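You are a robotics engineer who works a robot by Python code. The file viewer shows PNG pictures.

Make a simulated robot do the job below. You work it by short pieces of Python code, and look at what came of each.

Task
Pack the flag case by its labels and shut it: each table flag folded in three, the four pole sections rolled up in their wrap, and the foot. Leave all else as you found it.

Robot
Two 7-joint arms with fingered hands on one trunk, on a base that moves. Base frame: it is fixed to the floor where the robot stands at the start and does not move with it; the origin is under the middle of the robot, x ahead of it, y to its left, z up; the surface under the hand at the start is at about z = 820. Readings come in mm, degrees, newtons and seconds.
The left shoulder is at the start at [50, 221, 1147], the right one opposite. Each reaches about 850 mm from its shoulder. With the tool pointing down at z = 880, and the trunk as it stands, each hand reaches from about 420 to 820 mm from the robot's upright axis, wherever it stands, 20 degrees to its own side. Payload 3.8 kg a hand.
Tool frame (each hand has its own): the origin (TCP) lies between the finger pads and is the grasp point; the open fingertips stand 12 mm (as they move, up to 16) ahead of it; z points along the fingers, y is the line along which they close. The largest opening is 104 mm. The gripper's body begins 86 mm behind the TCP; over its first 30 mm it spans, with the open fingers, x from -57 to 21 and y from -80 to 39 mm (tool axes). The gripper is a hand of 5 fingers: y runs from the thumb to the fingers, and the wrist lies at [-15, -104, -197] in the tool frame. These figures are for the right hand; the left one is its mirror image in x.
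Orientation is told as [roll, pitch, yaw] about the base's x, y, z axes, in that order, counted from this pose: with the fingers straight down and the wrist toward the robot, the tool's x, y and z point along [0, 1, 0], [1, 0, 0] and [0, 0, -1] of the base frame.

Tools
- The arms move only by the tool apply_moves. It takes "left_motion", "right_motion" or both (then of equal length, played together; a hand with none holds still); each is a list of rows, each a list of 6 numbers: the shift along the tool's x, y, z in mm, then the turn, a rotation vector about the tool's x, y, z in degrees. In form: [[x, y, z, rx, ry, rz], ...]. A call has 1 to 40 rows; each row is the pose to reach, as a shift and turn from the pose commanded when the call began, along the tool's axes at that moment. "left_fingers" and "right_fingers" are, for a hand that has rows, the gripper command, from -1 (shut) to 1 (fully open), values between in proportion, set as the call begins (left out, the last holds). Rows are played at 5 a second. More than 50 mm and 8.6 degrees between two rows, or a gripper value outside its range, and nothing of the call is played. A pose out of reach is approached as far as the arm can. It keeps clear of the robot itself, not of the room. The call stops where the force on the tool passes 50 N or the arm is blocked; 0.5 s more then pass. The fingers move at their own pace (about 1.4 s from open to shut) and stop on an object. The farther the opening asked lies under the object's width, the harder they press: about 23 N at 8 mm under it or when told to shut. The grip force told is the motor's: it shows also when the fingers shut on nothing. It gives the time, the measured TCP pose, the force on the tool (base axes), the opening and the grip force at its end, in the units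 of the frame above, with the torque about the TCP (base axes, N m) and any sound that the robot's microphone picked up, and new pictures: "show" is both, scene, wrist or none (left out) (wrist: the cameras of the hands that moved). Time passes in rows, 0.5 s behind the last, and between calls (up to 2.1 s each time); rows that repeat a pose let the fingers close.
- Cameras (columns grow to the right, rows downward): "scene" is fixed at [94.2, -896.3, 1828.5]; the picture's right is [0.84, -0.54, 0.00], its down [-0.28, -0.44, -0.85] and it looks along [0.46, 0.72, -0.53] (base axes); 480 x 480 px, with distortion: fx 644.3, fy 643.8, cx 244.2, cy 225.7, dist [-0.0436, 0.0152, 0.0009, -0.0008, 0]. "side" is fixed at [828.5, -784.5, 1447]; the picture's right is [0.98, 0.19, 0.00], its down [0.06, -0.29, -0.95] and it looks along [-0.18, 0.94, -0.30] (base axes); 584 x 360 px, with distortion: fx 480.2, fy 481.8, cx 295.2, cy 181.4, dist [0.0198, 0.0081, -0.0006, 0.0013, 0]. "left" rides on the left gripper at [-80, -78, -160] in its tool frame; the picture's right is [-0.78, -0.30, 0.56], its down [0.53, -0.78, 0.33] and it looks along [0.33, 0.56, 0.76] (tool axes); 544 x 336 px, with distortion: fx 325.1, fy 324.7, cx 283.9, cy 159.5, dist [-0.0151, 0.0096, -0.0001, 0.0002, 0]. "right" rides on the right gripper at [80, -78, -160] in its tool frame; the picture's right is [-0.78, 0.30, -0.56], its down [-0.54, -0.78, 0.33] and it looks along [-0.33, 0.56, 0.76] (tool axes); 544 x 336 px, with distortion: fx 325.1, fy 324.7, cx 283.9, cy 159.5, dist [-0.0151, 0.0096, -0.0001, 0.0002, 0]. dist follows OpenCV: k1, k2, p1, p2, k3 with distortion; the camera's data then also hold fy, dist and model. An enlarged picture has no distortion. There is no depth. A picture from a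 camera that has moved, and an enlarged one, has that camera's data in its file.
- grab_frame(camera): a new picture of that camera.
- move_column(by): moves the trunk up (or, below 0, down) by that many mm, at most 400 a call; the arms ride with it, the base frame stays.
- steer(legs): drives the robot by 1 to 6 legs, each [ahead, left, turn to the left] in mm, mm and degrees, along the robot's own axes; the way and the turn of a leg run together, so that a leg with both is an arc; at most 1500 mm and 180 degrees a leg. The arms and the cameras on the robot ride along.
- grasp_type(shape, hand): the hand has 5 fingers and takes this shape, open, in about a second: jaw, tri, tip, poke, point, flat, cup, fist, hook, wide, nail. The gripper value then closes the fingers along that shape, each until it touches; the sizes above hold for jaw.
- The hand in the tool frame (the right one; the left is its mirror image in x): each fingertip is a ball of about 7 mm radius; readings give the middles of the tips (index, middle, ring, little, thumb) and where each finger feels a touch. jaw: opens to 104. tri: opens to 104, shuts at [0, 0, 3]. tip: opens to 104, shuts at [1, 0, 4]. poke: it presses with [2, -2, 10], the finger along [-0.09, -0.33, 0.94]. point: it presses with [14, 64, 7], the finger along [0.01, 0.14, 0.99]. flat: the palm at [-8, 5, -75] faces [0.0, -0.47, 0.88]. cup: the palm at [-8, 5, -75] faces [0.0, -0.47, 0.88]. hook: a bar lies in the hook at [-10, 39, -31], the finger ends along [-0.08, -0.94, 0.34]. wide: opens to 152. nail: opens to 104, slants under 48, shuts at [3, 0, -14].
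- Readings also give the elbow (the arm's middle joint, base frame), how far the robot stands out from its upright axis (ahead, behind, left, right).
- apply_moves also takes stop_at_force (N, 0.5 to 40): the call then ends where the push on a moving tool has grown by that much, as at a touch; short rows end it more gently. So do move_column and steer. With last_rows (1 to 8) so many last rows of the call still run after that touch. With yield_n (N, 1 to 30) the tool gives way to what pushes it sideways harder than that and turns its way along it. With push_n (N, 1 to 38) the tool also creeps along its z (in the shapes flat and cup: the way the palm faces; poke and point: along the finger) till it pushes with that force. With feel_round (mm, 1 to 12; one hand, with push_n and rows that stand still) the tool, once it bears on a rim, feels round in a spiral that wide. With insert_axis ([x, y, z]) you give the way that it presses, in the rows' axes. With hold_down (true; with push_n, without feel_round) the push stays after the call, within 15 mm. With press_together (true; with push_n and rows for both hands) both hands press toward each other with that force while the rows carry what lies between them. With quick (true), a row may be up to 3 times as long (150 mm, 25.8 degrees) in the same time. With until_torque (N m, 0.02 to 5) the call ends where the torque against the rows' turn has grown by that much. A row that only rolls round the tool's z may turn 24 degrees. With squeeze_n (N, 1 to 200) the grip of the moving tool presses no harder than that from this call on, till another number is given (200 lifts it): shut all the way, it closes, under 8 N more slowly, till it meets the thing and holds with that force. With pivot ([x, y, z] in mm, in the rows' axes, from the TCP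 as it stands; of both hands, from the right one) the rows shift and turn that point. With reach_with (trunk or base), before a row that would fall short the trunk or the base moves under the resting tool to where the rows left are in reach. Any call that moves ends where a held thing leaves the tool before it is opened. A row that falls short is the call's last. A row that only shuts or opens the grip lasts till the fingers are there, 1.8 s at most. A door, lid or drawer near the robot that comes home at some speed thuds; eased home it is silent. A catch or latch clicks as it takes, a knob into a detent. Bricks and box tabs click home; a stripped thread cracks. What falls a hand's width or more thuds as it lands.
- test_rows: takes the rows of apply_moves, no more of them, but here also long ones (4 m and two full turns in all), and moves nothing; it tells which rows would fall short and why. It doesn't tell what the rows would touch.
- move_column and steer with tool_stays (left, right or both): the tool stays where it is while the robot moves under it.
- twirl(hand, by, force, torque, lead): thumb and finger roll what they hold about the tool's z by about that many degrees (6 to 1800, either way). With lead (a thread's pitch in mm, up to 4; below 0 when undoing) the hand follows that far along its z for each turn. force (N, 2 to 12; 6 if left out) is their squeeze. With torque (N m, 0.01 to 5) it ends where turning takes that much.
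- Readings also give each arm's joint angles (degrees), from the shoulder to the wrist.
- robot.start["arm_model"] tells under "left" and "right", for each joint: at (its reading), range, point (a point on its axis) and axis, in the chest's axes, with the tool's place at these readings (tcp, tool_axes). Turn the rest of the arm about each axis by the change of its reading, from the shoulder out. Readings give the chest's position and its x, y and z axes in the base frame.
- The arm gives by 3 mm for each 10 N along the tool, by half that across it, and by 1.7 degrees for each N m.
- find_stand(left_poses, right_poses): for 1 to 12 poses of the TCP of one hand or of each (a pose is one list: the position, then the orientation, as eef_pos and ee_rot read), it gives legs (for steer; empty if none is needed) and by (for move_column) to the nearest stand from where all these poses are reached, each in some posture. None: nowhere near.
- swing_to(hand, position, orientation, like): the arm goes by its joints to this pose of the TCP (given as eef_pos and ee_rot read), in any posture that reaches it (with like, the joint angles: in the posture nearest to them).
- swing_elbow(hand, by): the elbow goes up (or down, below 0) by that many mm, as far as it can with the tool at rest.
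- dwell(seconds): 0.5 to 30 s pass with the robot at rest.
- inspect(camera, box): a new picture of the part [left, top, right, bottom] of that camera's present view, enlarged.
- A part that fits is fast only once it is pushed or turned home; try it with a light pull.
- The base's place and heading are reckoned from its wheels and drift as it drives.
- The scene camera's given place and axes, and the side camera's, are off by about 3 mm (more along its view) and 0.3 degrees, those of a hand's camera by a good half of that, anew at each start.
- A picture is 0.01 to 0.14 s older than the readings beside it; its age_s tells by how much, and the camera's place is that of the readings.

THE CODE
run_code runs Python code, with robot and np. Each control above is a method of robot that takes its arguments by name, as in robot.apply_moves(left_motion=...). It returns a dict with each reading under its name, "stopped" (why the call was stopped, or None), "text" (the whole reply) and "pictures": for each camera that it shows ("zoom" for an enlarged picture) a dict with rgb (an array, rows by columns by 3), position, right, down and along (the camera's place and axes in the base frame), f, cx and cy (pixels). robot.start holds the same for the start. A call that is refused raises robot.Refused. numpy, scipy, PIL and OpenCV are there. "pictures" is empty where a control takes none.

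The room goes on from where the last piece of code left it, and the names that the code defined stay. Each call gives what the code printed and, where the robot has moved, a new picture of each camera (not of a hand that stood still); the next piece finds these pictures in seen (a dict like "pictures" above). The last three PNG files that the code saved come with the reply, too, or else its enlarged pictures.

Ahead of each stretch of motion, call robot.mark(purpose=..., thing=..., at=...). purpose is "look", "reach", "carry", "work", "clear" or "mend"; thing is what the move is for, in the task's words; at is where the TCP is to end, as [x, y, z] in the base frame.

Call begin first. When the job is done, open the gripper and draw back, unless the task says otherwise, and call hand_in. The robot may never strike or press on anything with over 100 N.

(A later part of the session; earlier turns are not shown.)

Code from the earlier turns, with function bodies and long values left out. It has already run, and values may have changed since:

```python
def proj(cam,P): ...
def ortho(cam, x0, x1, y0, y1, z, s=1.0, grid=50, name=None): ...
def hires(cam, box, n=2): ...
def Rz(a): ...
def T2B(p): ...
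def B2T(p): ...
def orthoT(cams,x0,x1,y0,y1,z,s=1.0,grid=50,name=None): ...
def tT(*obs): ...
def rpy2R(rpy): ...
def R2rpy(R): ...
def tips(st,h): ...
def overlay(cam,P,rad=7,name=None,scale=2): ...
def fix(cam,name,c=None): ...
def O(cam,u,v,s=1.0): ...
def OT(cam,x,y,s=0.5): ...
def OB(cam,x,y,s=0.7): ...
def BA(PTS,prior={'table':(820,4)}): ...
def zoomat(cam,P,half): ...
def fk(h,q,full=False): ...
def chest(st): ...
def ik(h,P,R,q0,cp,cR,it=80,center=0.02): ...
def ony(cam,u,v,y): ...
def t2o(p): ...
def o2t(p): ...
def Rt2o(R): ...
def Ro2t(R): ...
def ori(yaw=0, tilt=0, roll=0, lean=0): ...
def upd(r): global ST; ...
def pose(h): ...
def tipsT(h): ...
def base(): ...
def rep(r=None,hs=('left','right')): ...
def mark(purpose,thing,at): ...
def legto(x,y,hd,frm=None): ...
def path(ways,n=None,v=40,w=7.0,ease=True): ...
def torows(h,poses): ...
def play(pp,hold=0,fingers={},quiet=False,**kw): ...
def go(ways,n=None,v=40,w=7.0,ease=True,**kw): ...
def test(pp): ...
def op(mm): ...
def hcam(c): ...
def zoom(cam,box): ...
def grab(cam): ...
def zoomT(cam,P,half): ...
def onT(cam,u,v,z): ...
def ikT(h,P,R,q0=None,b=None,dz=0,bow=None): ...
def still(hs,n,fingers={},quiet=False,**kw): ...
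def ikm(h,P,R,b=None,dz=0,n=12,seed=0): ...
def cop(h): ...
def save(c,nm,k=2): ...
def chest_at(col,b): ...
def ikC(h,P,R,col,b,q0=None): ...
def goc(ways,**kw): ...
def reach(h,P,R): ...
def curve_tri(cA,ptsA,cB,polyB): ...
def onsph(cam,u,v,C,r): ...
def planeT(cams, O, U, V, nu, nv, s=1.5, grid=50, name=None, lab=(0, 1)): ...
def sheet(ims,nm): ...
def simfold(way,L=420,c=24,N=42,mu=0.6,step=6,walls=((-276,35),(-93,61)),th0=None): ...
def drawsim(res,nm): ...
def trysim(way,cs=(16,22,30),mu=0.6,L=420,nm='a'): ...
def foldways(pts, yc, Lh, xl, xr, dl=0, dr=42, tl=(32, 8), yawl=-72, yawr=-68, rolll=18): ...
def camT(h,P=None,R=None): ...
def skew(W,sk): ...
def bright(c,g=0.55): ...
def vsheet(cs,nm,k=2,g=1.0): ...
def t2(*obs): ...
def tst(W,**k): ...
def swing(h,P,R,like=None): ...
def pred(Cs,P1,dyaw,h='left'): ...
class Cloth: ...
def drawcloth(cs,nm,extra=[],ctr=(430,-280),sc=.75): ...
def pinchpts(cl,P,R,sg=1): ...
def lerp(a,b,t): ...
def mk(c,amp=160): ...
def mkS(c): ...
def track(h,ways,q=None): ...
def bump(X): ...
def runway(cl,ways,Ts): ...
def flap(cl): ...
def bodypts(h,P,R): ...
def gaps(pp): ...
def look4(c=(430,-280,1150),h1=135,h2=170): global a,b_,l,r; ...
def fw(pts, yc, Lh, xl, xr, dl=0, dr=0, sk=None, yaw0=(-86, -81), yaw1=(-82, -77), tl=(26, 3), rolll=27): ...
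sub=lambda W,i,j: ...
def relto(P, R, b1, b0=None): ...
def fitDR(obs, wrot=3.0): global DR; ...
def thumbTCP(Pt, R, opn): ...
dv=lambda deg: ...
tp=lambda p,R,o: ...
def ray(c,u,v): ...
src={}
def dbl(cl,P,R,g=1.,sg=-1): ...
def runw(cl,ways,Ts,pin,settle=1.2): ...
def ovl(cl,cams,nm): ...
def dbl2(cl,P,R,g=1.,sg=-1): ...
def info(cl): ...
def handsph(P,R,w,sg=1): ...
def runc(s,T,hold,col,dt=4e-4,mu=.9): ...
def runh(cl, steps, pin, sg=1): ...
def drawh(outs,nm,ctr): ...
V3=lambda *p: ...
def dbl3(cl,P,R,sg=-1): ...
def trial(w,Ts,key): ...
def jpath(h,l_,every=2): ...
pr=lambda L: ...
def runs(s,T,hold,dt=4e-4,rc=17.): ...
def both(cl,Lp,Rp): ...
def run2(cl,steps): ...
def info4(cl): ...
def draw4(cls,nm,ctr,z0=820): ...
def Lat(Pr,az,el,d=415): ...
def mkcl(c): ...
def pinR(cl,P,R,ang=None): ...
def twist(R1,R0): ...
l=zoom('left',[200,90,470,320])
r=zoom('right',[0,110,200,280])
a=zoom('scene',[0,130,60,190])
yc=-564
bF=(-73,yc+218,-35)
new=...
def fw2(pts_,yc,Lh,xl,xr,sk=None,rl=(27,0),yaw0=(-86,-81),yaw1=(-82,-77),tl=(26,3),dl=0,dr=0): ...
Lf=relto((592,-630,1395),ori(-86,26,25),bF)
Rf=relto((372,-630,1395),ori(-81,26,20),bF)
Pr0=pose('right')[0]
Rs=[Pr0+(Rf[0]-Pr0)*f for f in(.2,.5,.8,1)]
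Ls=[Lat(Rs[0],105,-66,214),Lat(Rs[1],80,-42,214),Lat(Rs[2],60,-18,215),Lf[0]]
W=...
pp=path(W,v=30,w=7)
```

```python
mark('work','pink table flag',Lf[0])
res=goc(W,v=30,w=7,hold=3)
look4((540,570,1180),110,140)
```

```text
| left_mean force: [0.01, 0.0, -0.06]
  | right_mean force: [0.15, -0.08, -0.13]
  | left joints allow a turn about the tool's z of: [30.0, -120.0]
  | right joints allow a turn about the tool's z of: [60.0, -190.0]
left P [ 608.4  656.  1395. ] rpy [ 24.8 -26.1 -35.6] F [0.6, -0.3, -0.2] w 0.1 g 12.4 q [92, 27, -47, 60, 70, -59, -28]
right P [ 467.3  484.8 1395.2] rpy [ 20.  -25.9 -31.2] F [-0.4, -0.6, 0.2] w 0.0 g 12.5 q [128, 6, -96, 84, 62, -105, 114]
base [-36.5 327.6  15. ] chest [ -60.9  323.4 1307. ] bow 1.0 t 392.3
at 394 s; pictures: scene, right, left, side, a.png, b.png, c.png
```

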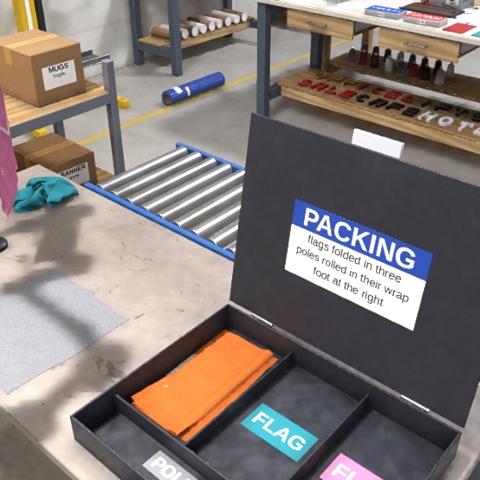

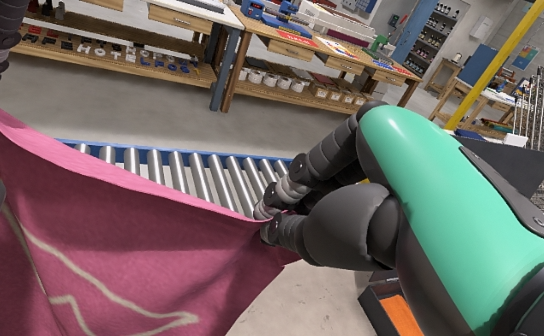

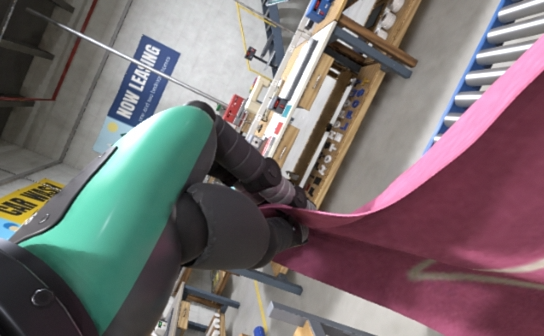

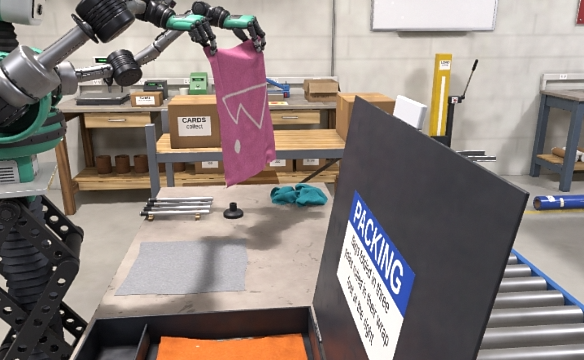

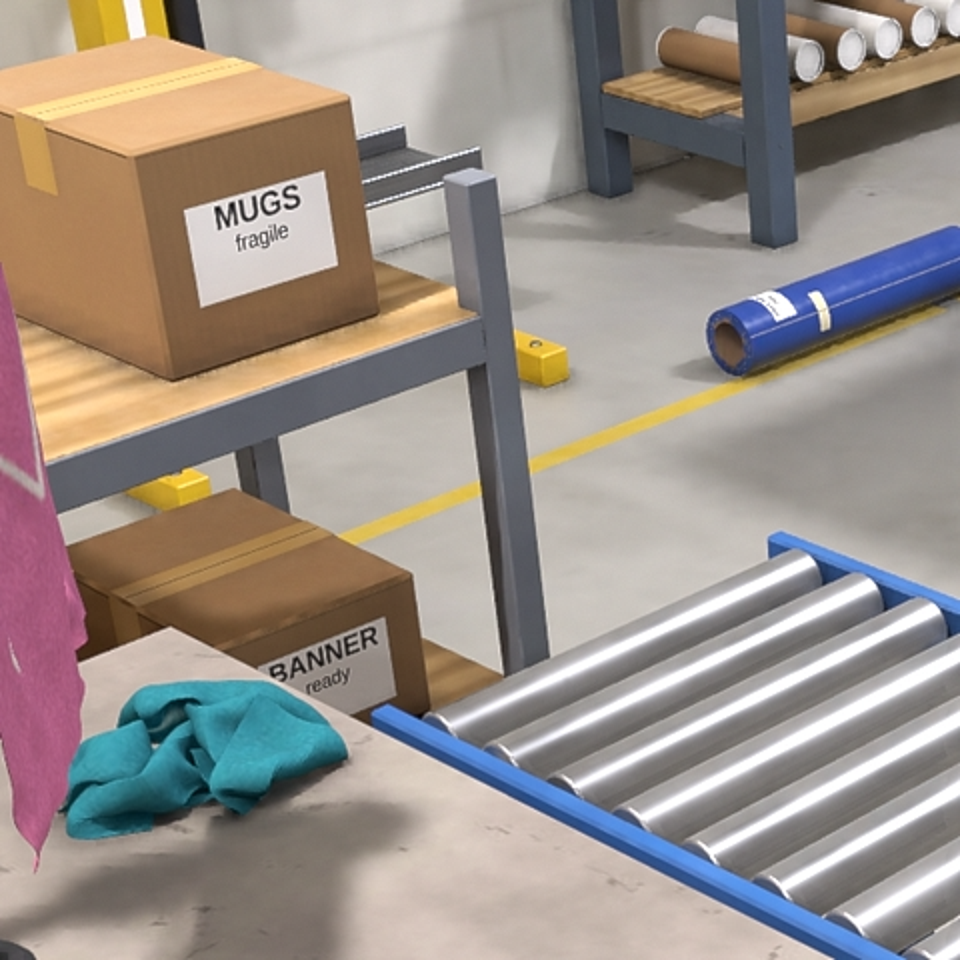

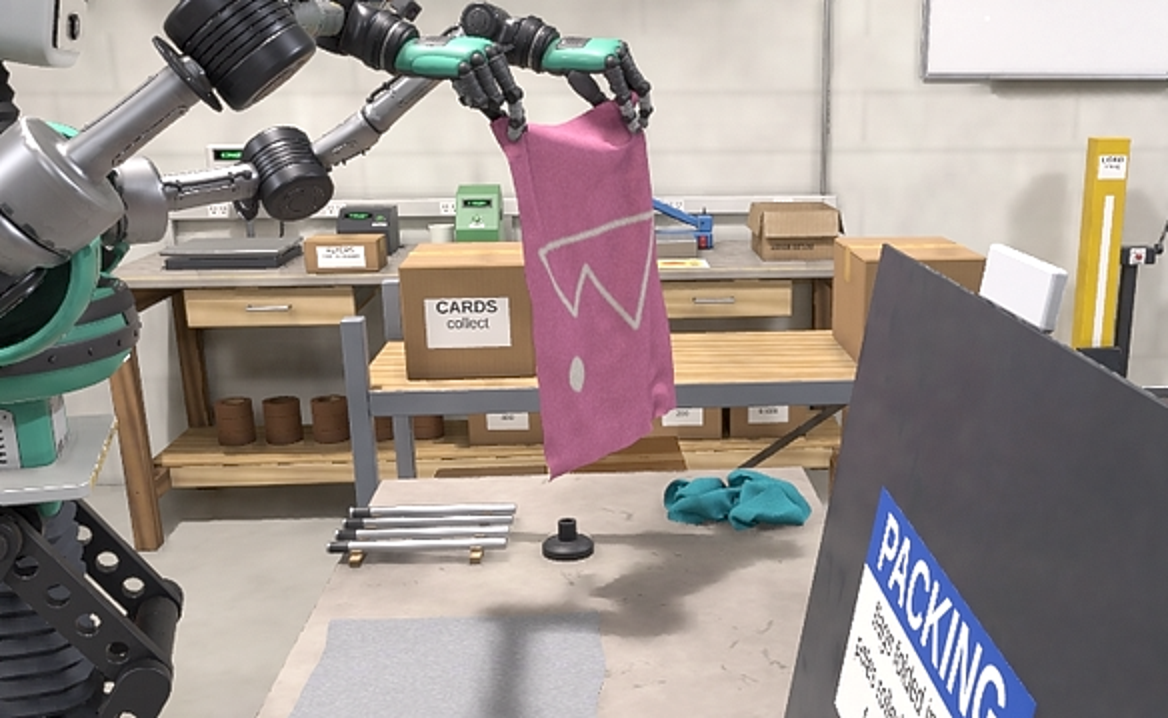

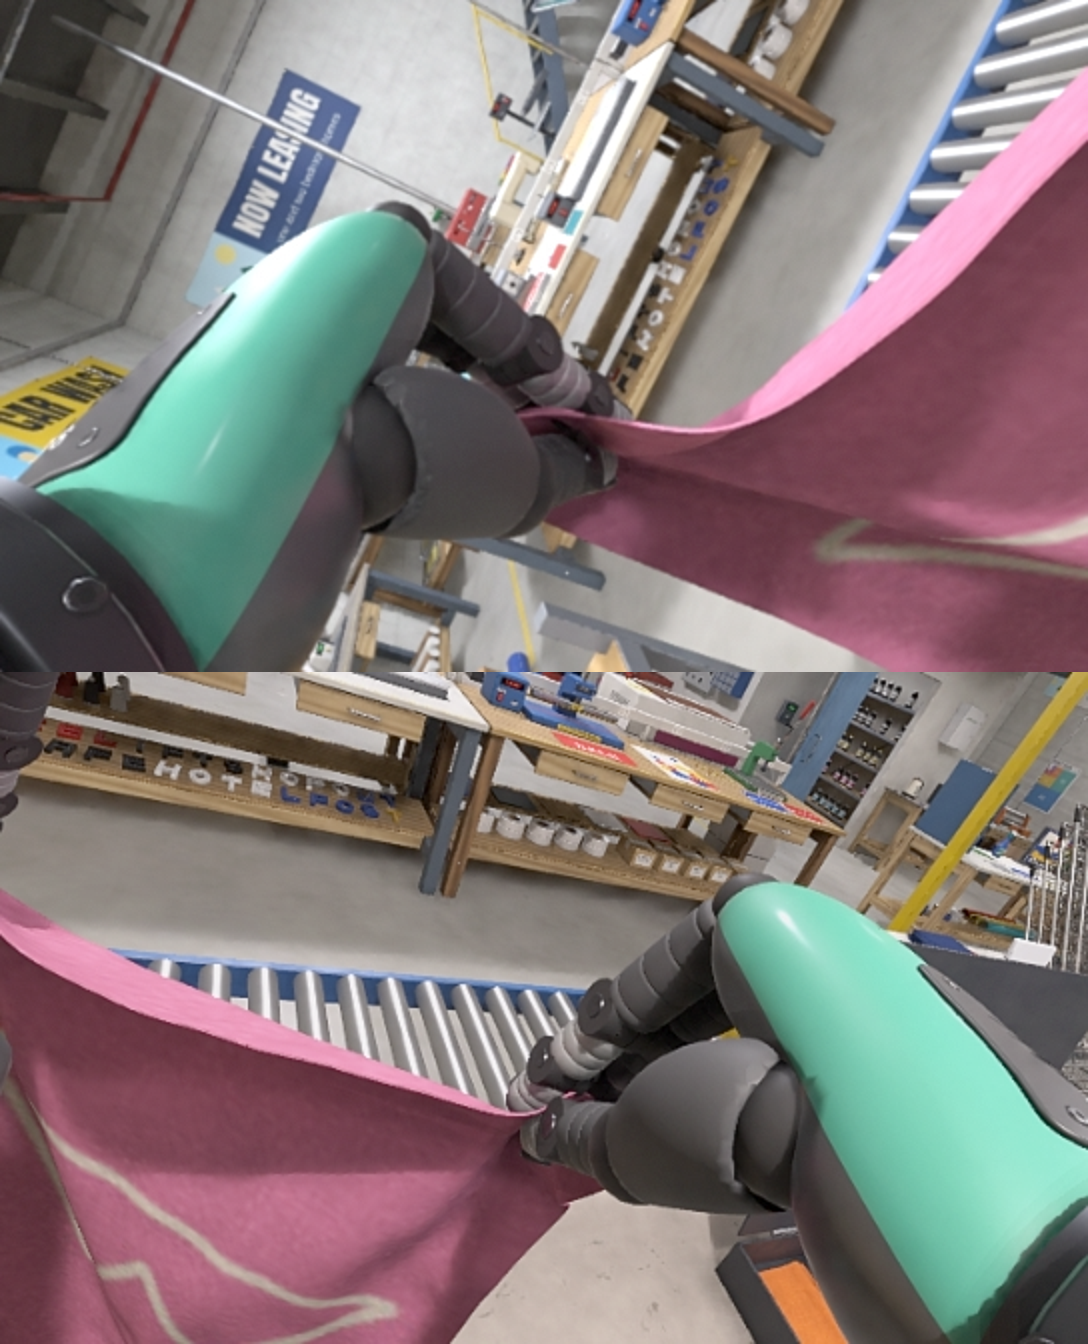

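```python
l1=legto(-75,190,-35);l2=legto(-75,-150,-35,frm=(-75,190,-35));print(l1,l2)
mark('carry','pink table flag',(592,-440,1395))
res=upd(robot.steer(legs=[l1,l2]));rep(res)
look4((480,-430,1150),170,178)
```

```text
[-14.4, -146.8, -50.0] [195.0, -278.5, 0.0]
left P [ 595.  -427.9 1392.6] rpy [ 24.9 -26.  -85.1] F [0.2, -0.3, -0.8] w 0.1 g 12.1 q [92, 27, -47, 60, 70, -59, -28]
right P [ 375.  -433.4 1395.5] rpy [ 20.1 -25.9 -80.6] F [0.6, 0.9, -0.2] w 0.0 g 11.9 q [128, 6, -96, 84, 62, -105, 114]
base [ -72.3 -152.6  -34.5] chest [ -93.2 -137.9 1306.8] bow 1.1 t 398.6
at 400 s; pictures: scene, right, left, side, a.png, b.png, c.png
```

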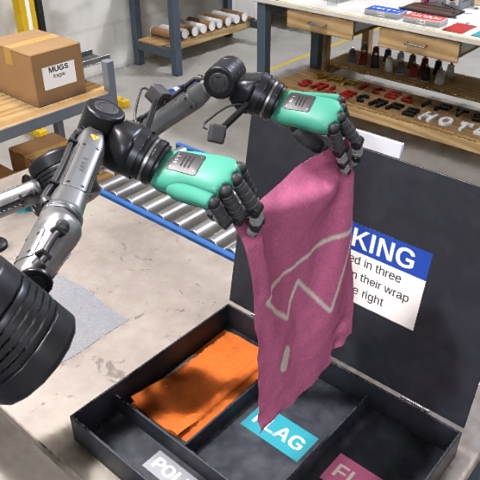

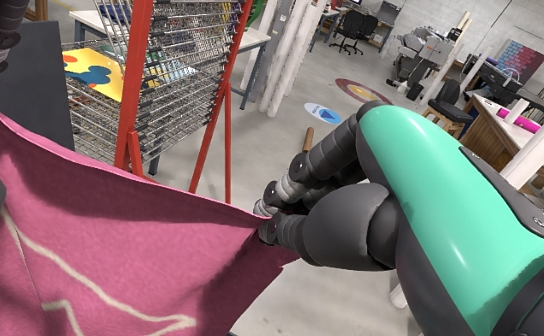

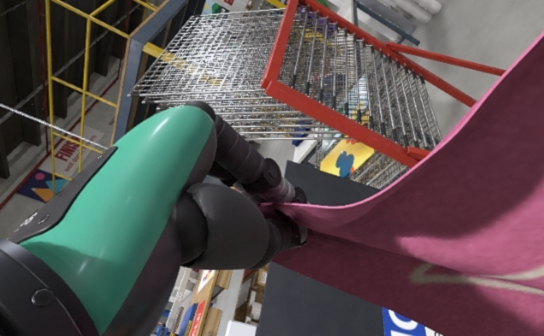

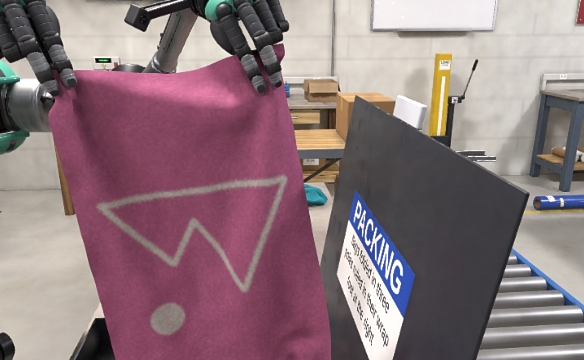

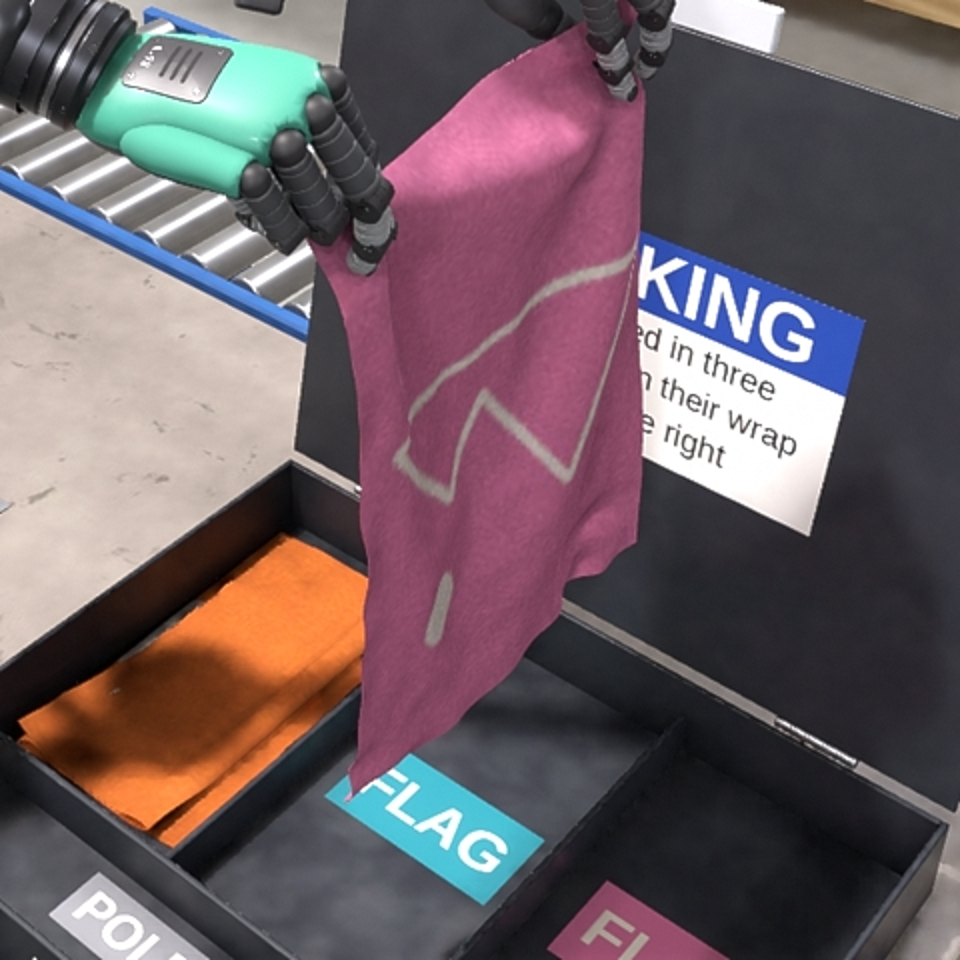

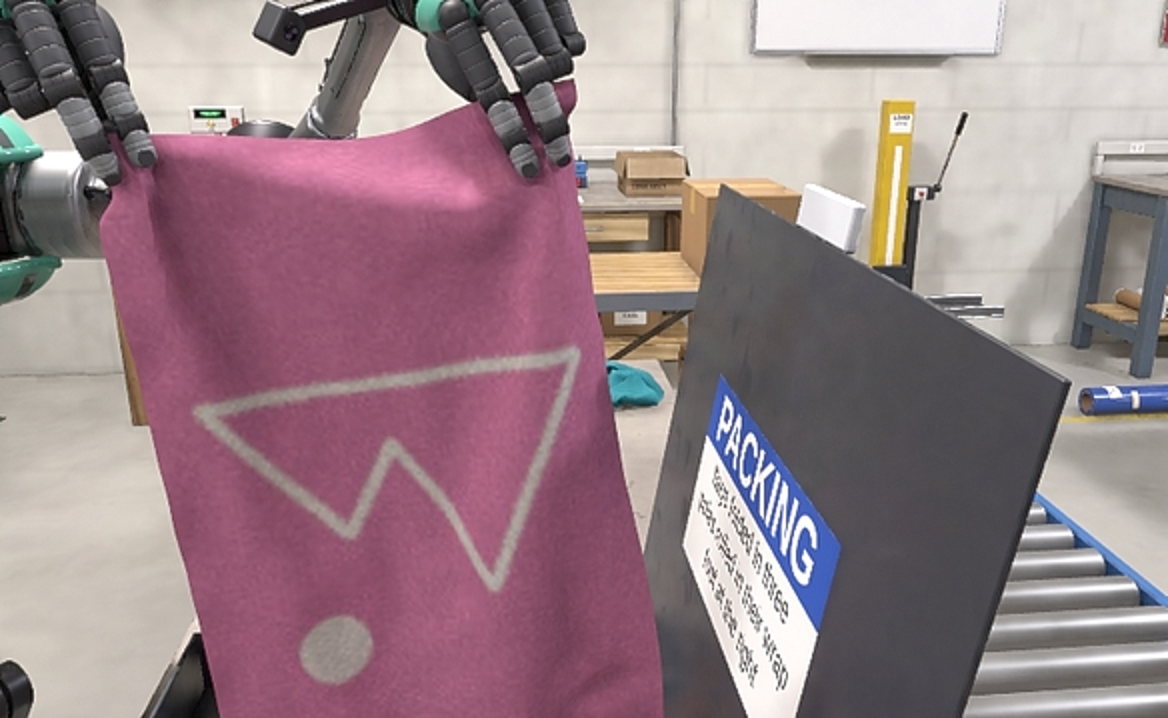

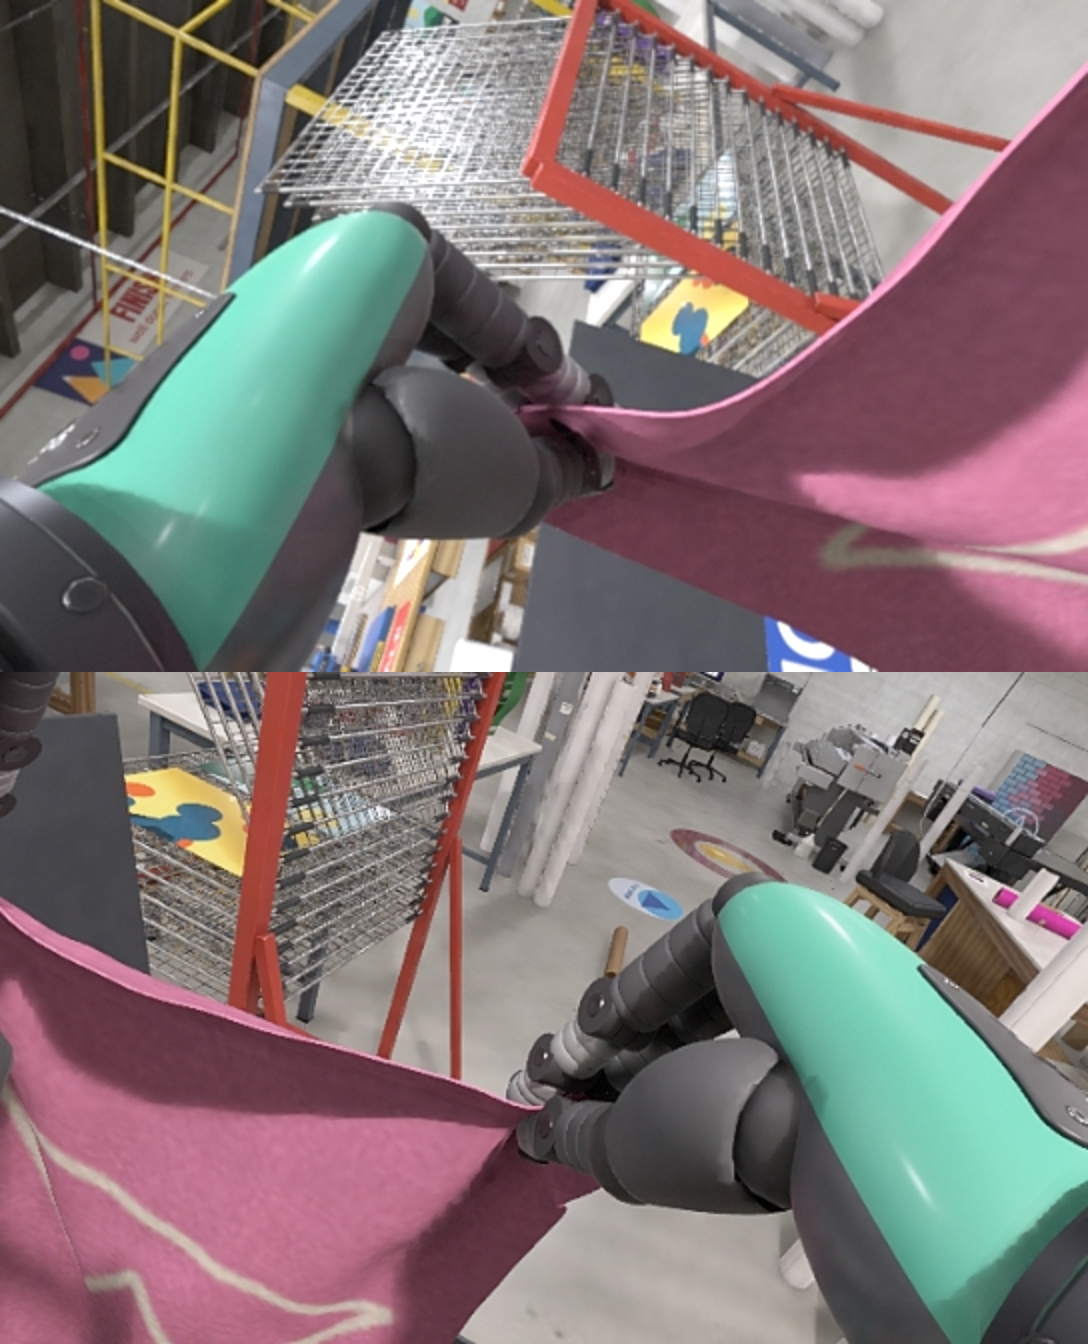

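```python
print('rack post',t2((l,820,295),(r,265,935-672)))
z1=zoomT('scene',(485,-430,1390),75);z2=zoomT('side',(485,-430,1390),150)
TT=np.vstack([tipsT('left')[:2],tipsT('right')[:2]]);print(TT.round())
overlay(z1,T2B(TT),name='a.png');overlay(z2,T2B(TT),name='b.png')
for c in (z1,z2): print(((proj(c,T2B(TT))+.5)*2).round().tolist())
```

```text
rack post (array([ 813.3, -899.4, 1024. ]), [1.1, 1.1])
[[ 590. -430. 1386.]
 [ 607. -431. 1394.]
 [ 385. -435. 1397.]
 [ 367. -439. 1388.]]
[[745.0, 334.0], [791.0, 282.0], [206.0, 643.0], [163.0, 723.0]]
[[629.0, 209.0], [665.0, 192.0], [171.0, 190.0], [128.0, 212.0]]
at 402 s; pictures: a.png, b.png
```

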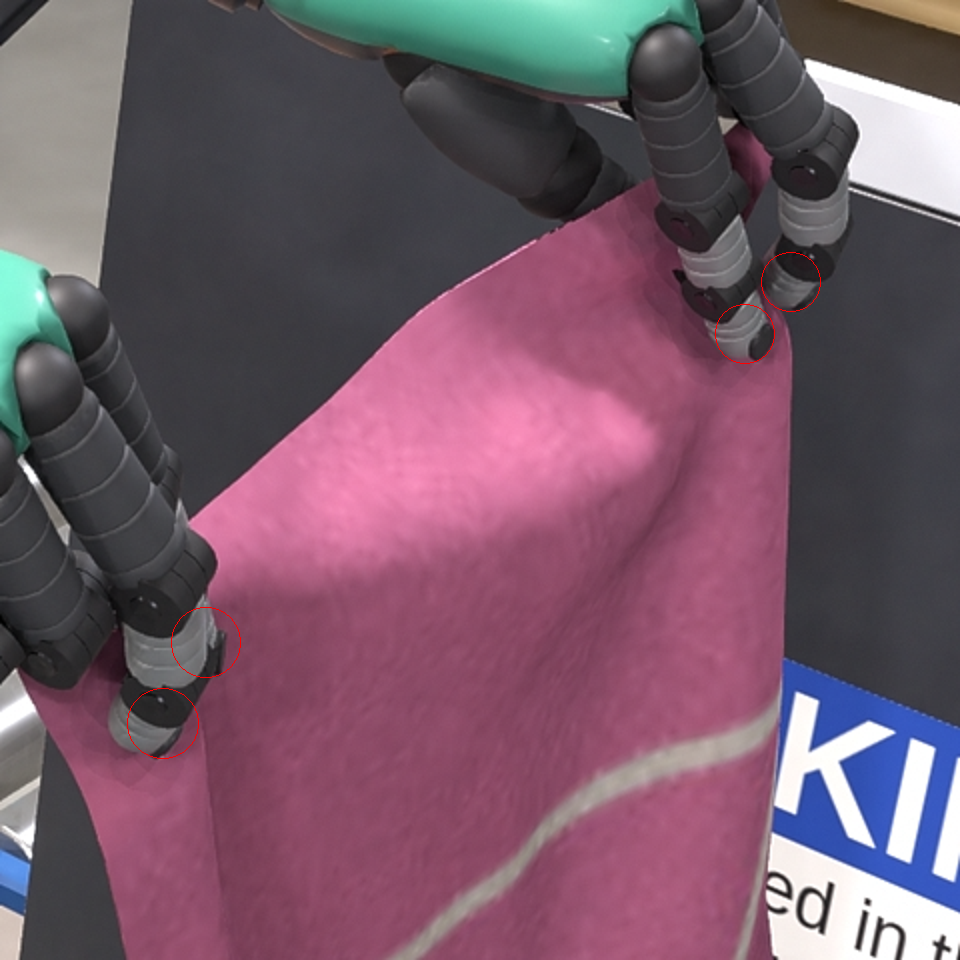

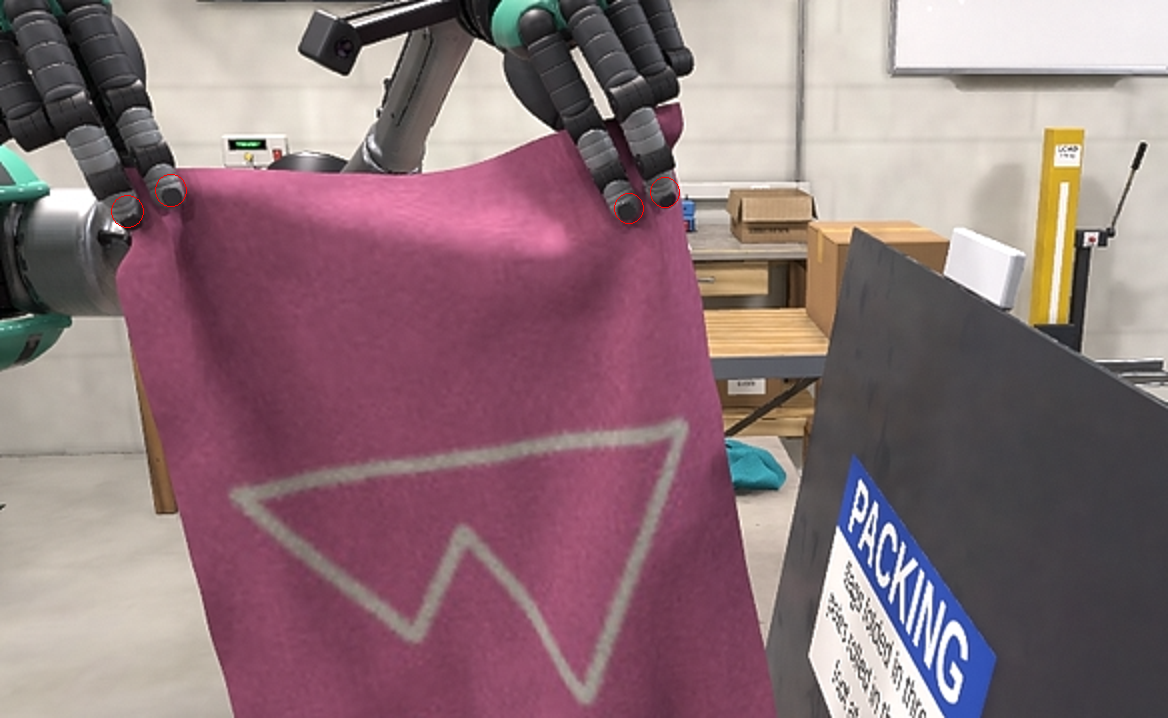

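```python
def ony(c,u,v,y):
    p=onT(c,u/2,v/2,900.);q=onT(c,u/2,v/2,1100.);return p+(q-p)*(y-p[1])/(q[1]-p[1])
for nm,uv in [('Lcorner',(680,103)),('top',(565,131)),('top',(430,173)),('top',(180,167)),('Ledge',(683,210)),('Ledge',(712,400)),('Ledge',(770,700)),('Redge',(118,278)),('Redge',(152,400)),('Redge',(228,710))]:
    print(nm,ony(z2,*uv,-428).round())
print('Lcorner',t2((z2,680,103),(z1,745,125)))
for nm,uv in [('P2',(350,798)),('b',(460,720)),('b',(560,610)),('b',(570,582)),('P1',(637,540))]:
    print(nm,[ony(a,*uv,y).round().tolist() for y in (-415,-430,-445)])
```

```text
Lcorner [ 614. -428. 1433.]
top [ 561. -428. 1421.]
top [ 499. -428. 1403.]
top [ 388. -428. 1406.]
Ledge [ 616. -428. 1385.]
Ledge [ 629. -428. 1291.]
Ledge [ 661. -428. 1120.]
Redge [ 354. -428. 1356.]
Redge [ 361. -428. 1298.]
Redge [ 376. -428. 1130.]
Lcorner (array([ 613.9, -411.3, 1429.8]), [3.8, 3.8])
P2 [[385.0, -415.0, 995.0], [368.0, -430.0, 1022.0], [350.0, -445.0, 1048.0]]
b [[491.0, -415.0, 975.0], [470.0, -430.0, 1002.0], [449.0, -445.0, 1029.0]]
b [[597.0, -415.0, 992.0], [573.0, -430.0, 1019.0], [549.0, -445.0, 1045.0]]
b [[606.0, -415.0, 1010.0], [582.0, -430.0, 1036.0], [557.0, -445.0, 1063.0]]
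P1 [[689.0, -415.0, 992.0], [662.0, -430.0, 1019.0], [635.0, -445.0, 1045.0]]
at 402 s; pictures: none, as the robot has not moved
```

```python
mark('carry','pink table flag',(640,-615,1245))
res=upd(robot.steer(legs=[legto(-72,-346,-35)]));rep(res)
W={'left':[((630,-612,1372),ori(-86,26,27))],'right':[((402,-610,1402),ori(-81,26,20))]}
res=goc(W,v=12,w=4)
if res:
    res=upd(robot.move_column(by=-132));rep(res)
    a=grab('scene');save(a,'a');b_=grab('side');save(b_,'b');l=grab('left');r=grab('right');vsheet([l,r],'c',g=.8)
```

```text
left P [ 592.3 -627.8 1393.7] rpy [ 24.9 -25.9 -85.5] F [0.8, 0.1, 0.6] w 0.1 g 12.1 q [92, 27, -47, 60, 70, -59, -28]
right P [ 371.6 -632.2 1395.5] rpy [ 20.1 -25.6 -81. ] F [-0.7, 0.1, -0.3] w 0.0 g 11.9 q [128, 6, -96, 84, 62, -105, 114]
base [ -75.8 -346.2  -35. ] chest [ -93.6 -333.4 1306.1] bow 1.1 t 404.2
  | left joints allow a turn about the tool's z of: [20.0, -120.0]
  | right joints allow a turn about the tool's z of: [40.0, -170.0]
left P [ 629.9 -609.7 1371. ] rpy [ 26.9 -26.3 -85.8] F [-1.0, 0.3, -0.2] w 0.1 g 12.1 q [90, 27, -46, 55, 71, -56, -36]
right P [ 401.5 -606.5 1400.8] rpy [ 20.2 -26.3 -81.1] F [0.3, -0.6, 0.4] w 0.0 g 12.0 q [127, -2, -96, 74, 60, -104, 112]
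base [ -75.8 -345.7  -35. ] chest [ -92.9 -327.8 1306.1] bow 1.0 t 406.7
left P [ 627.6 -610.3 1242.1] rpy [ 27.  -26.5 -85.9] F [-1.7, 0.4, -0.3] w 0.1 g 11.6 q [86, 23, -26, 66, 56, -67, -34]
right P [ 400.6 -606.2 1271.6] rpy [ 20.1 -26.2 -81. ] F [0.9, 0.6, 0.3] w 0.0 g 11.5 q [124, 0, -82, 79, 47, -115, 108]
base [ -75.8 -345.8  -35. ] chest [ -69.5 -345.3 1174.5] bow 6.7 t 408.9
at 410 s; pictures: scene, right, left, side, a.png, b.png, c.png
```

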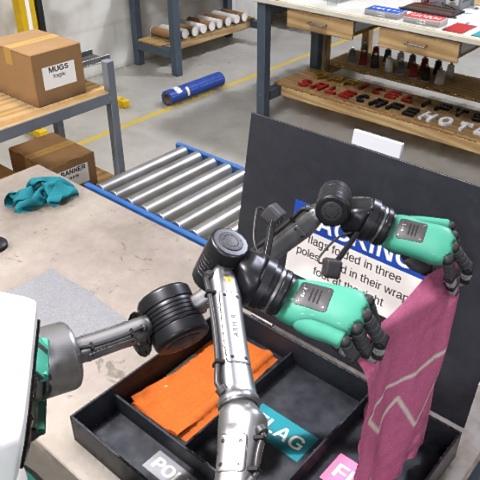

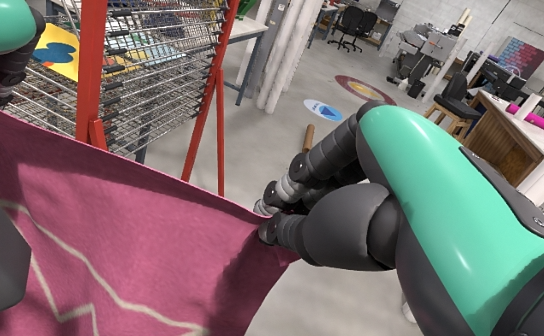

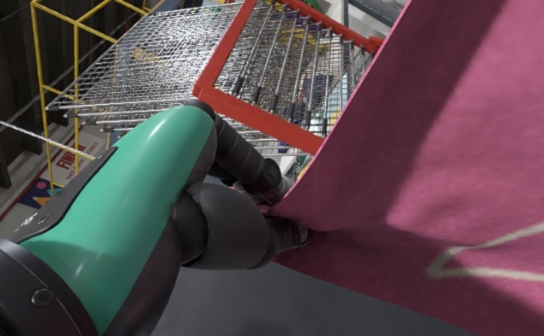

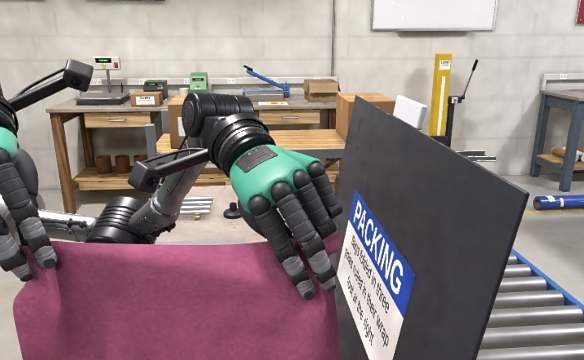

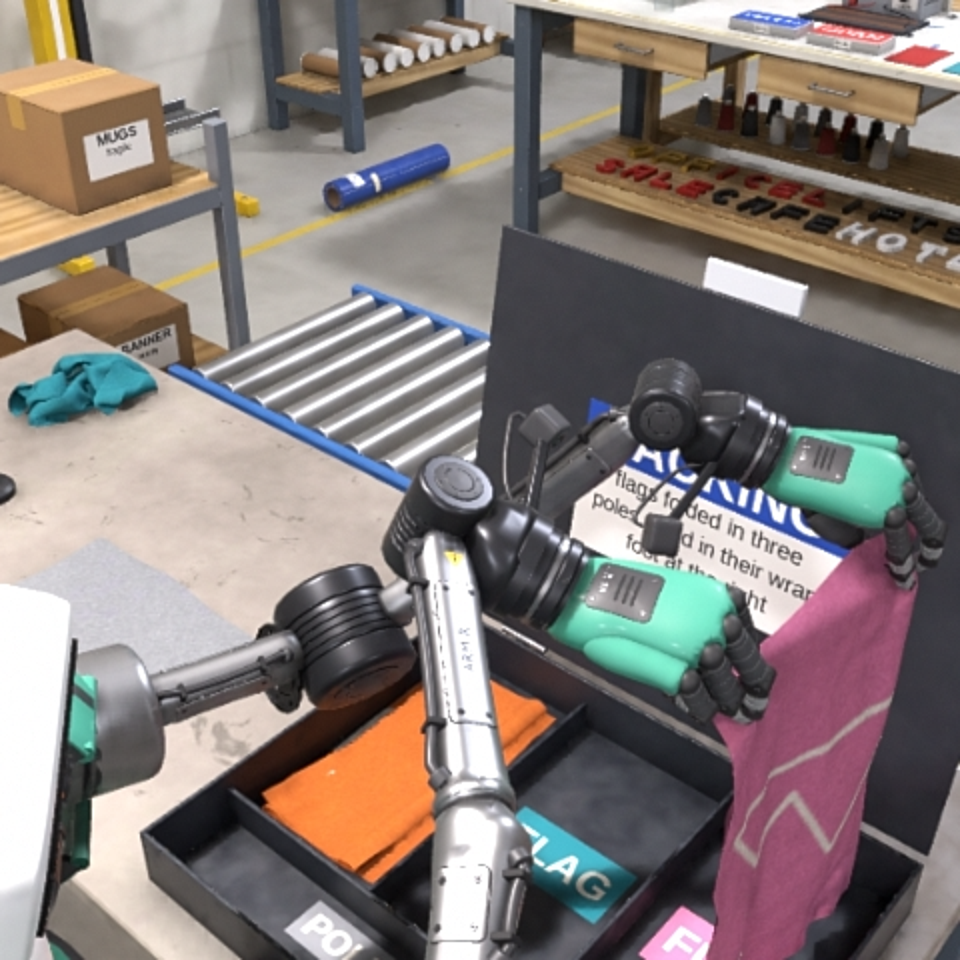

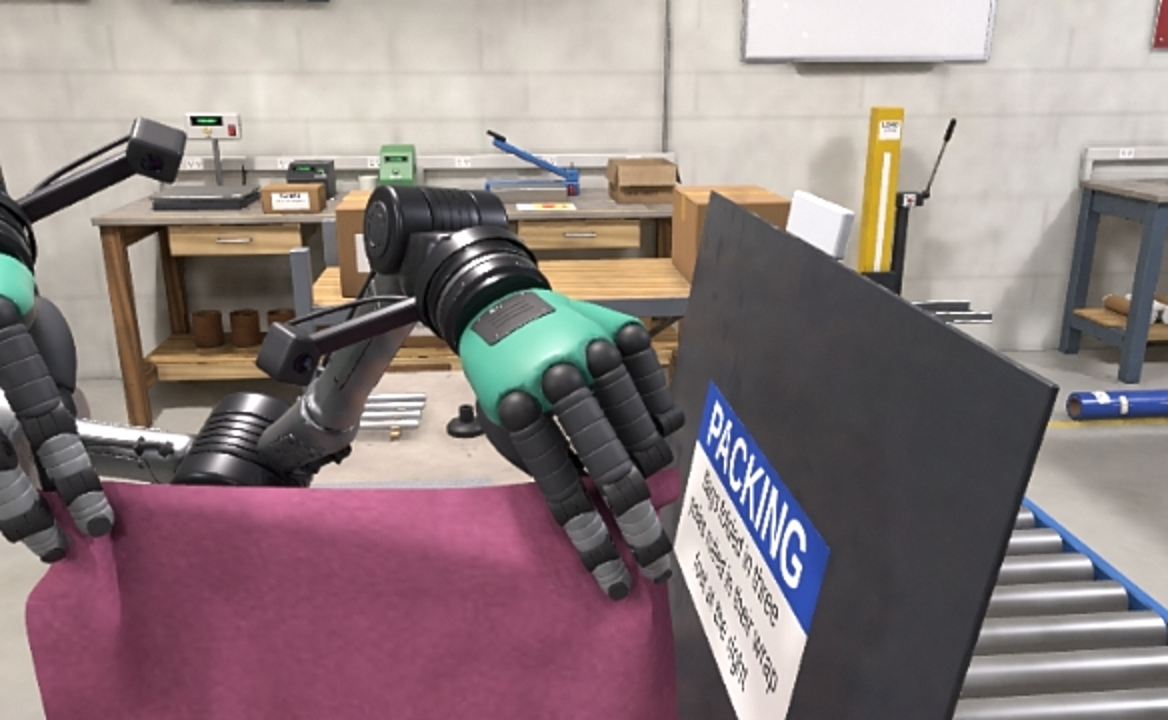

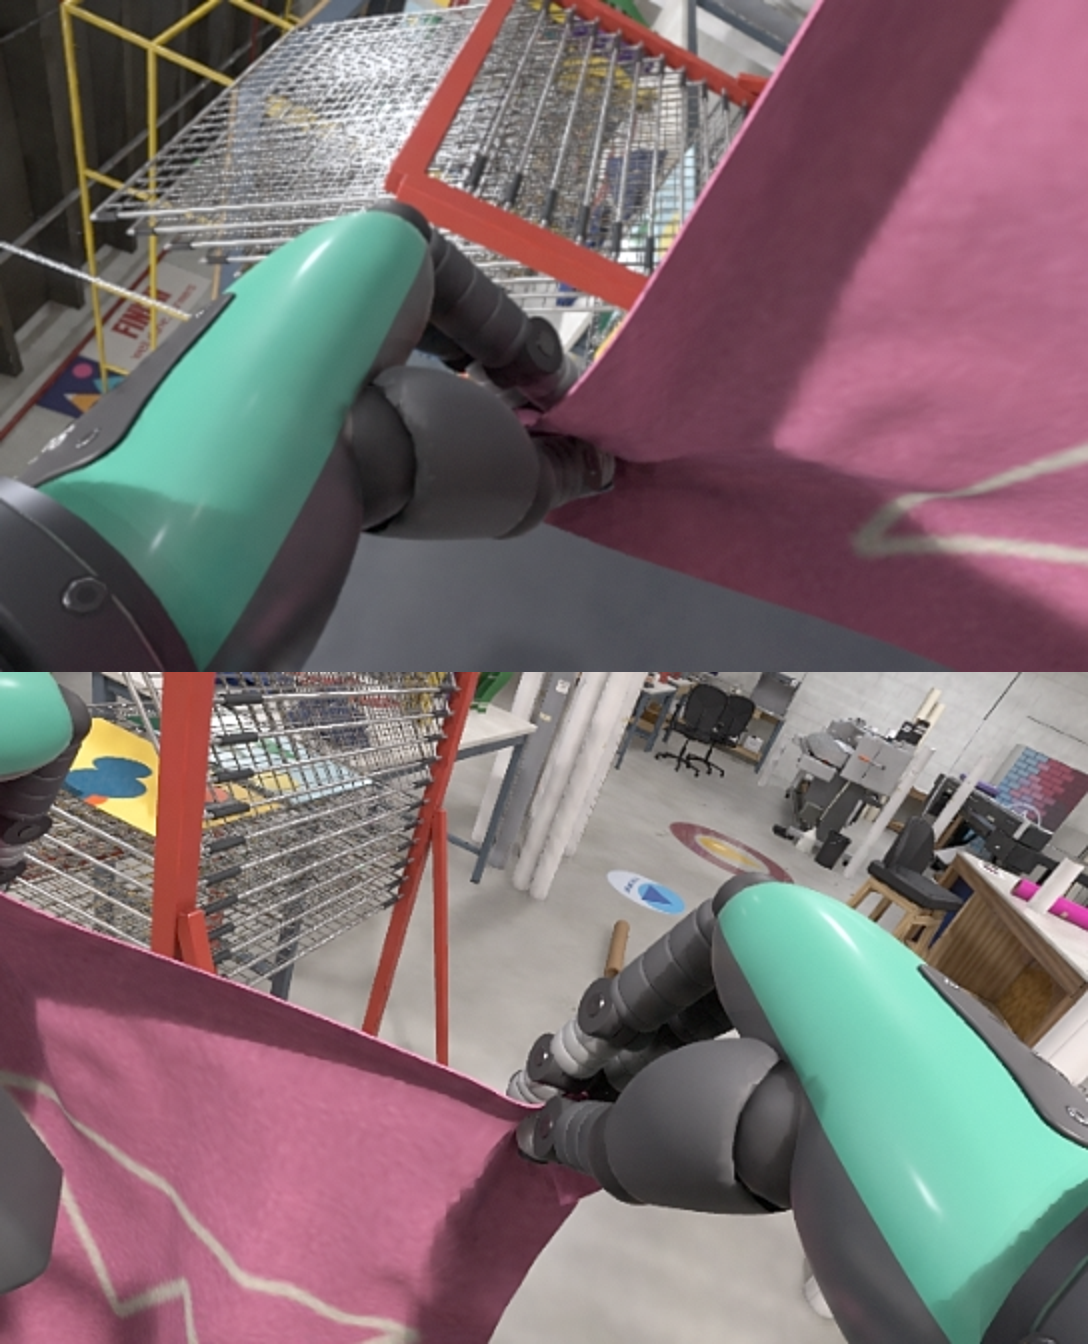

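```python
ca=zoomT('scene',(540,570,1180),110);cb=zoomT('side',(540,570,1180),140)
print('P2 then',t2((ca,35,872),(cb,552,478)),' R then (467,485,1395)')
print('P1 then',t2((ca,87,640),(cb,675,410)),t2((ca,78,655),(cb,660,417)),' L then (608,656,1395)')
z=zoom('scene',[330,380,480,480]);save(bright(z,.6),'a')
TT=np.vstack([tipsT('left')[:2],tipsT('right')[:2]]);overlay(a,T2B(TT),name='b.png');overlay(b_,T2B(TT),name='c.png')
```

```text
P2 then (array([492.6, 502.1, 970.1]), [2.1, 2.1])  R then (467,485,1395)
P1 then (array([ 655. ,  693.8, 1001.1]), [4.7, 4.7]) (array([ 635. ,  673.8, 1000.3]), [1.0, 1.0])  L then (608,656,1395)
at 410 s; pictures: a.png, b.png, c.png
```

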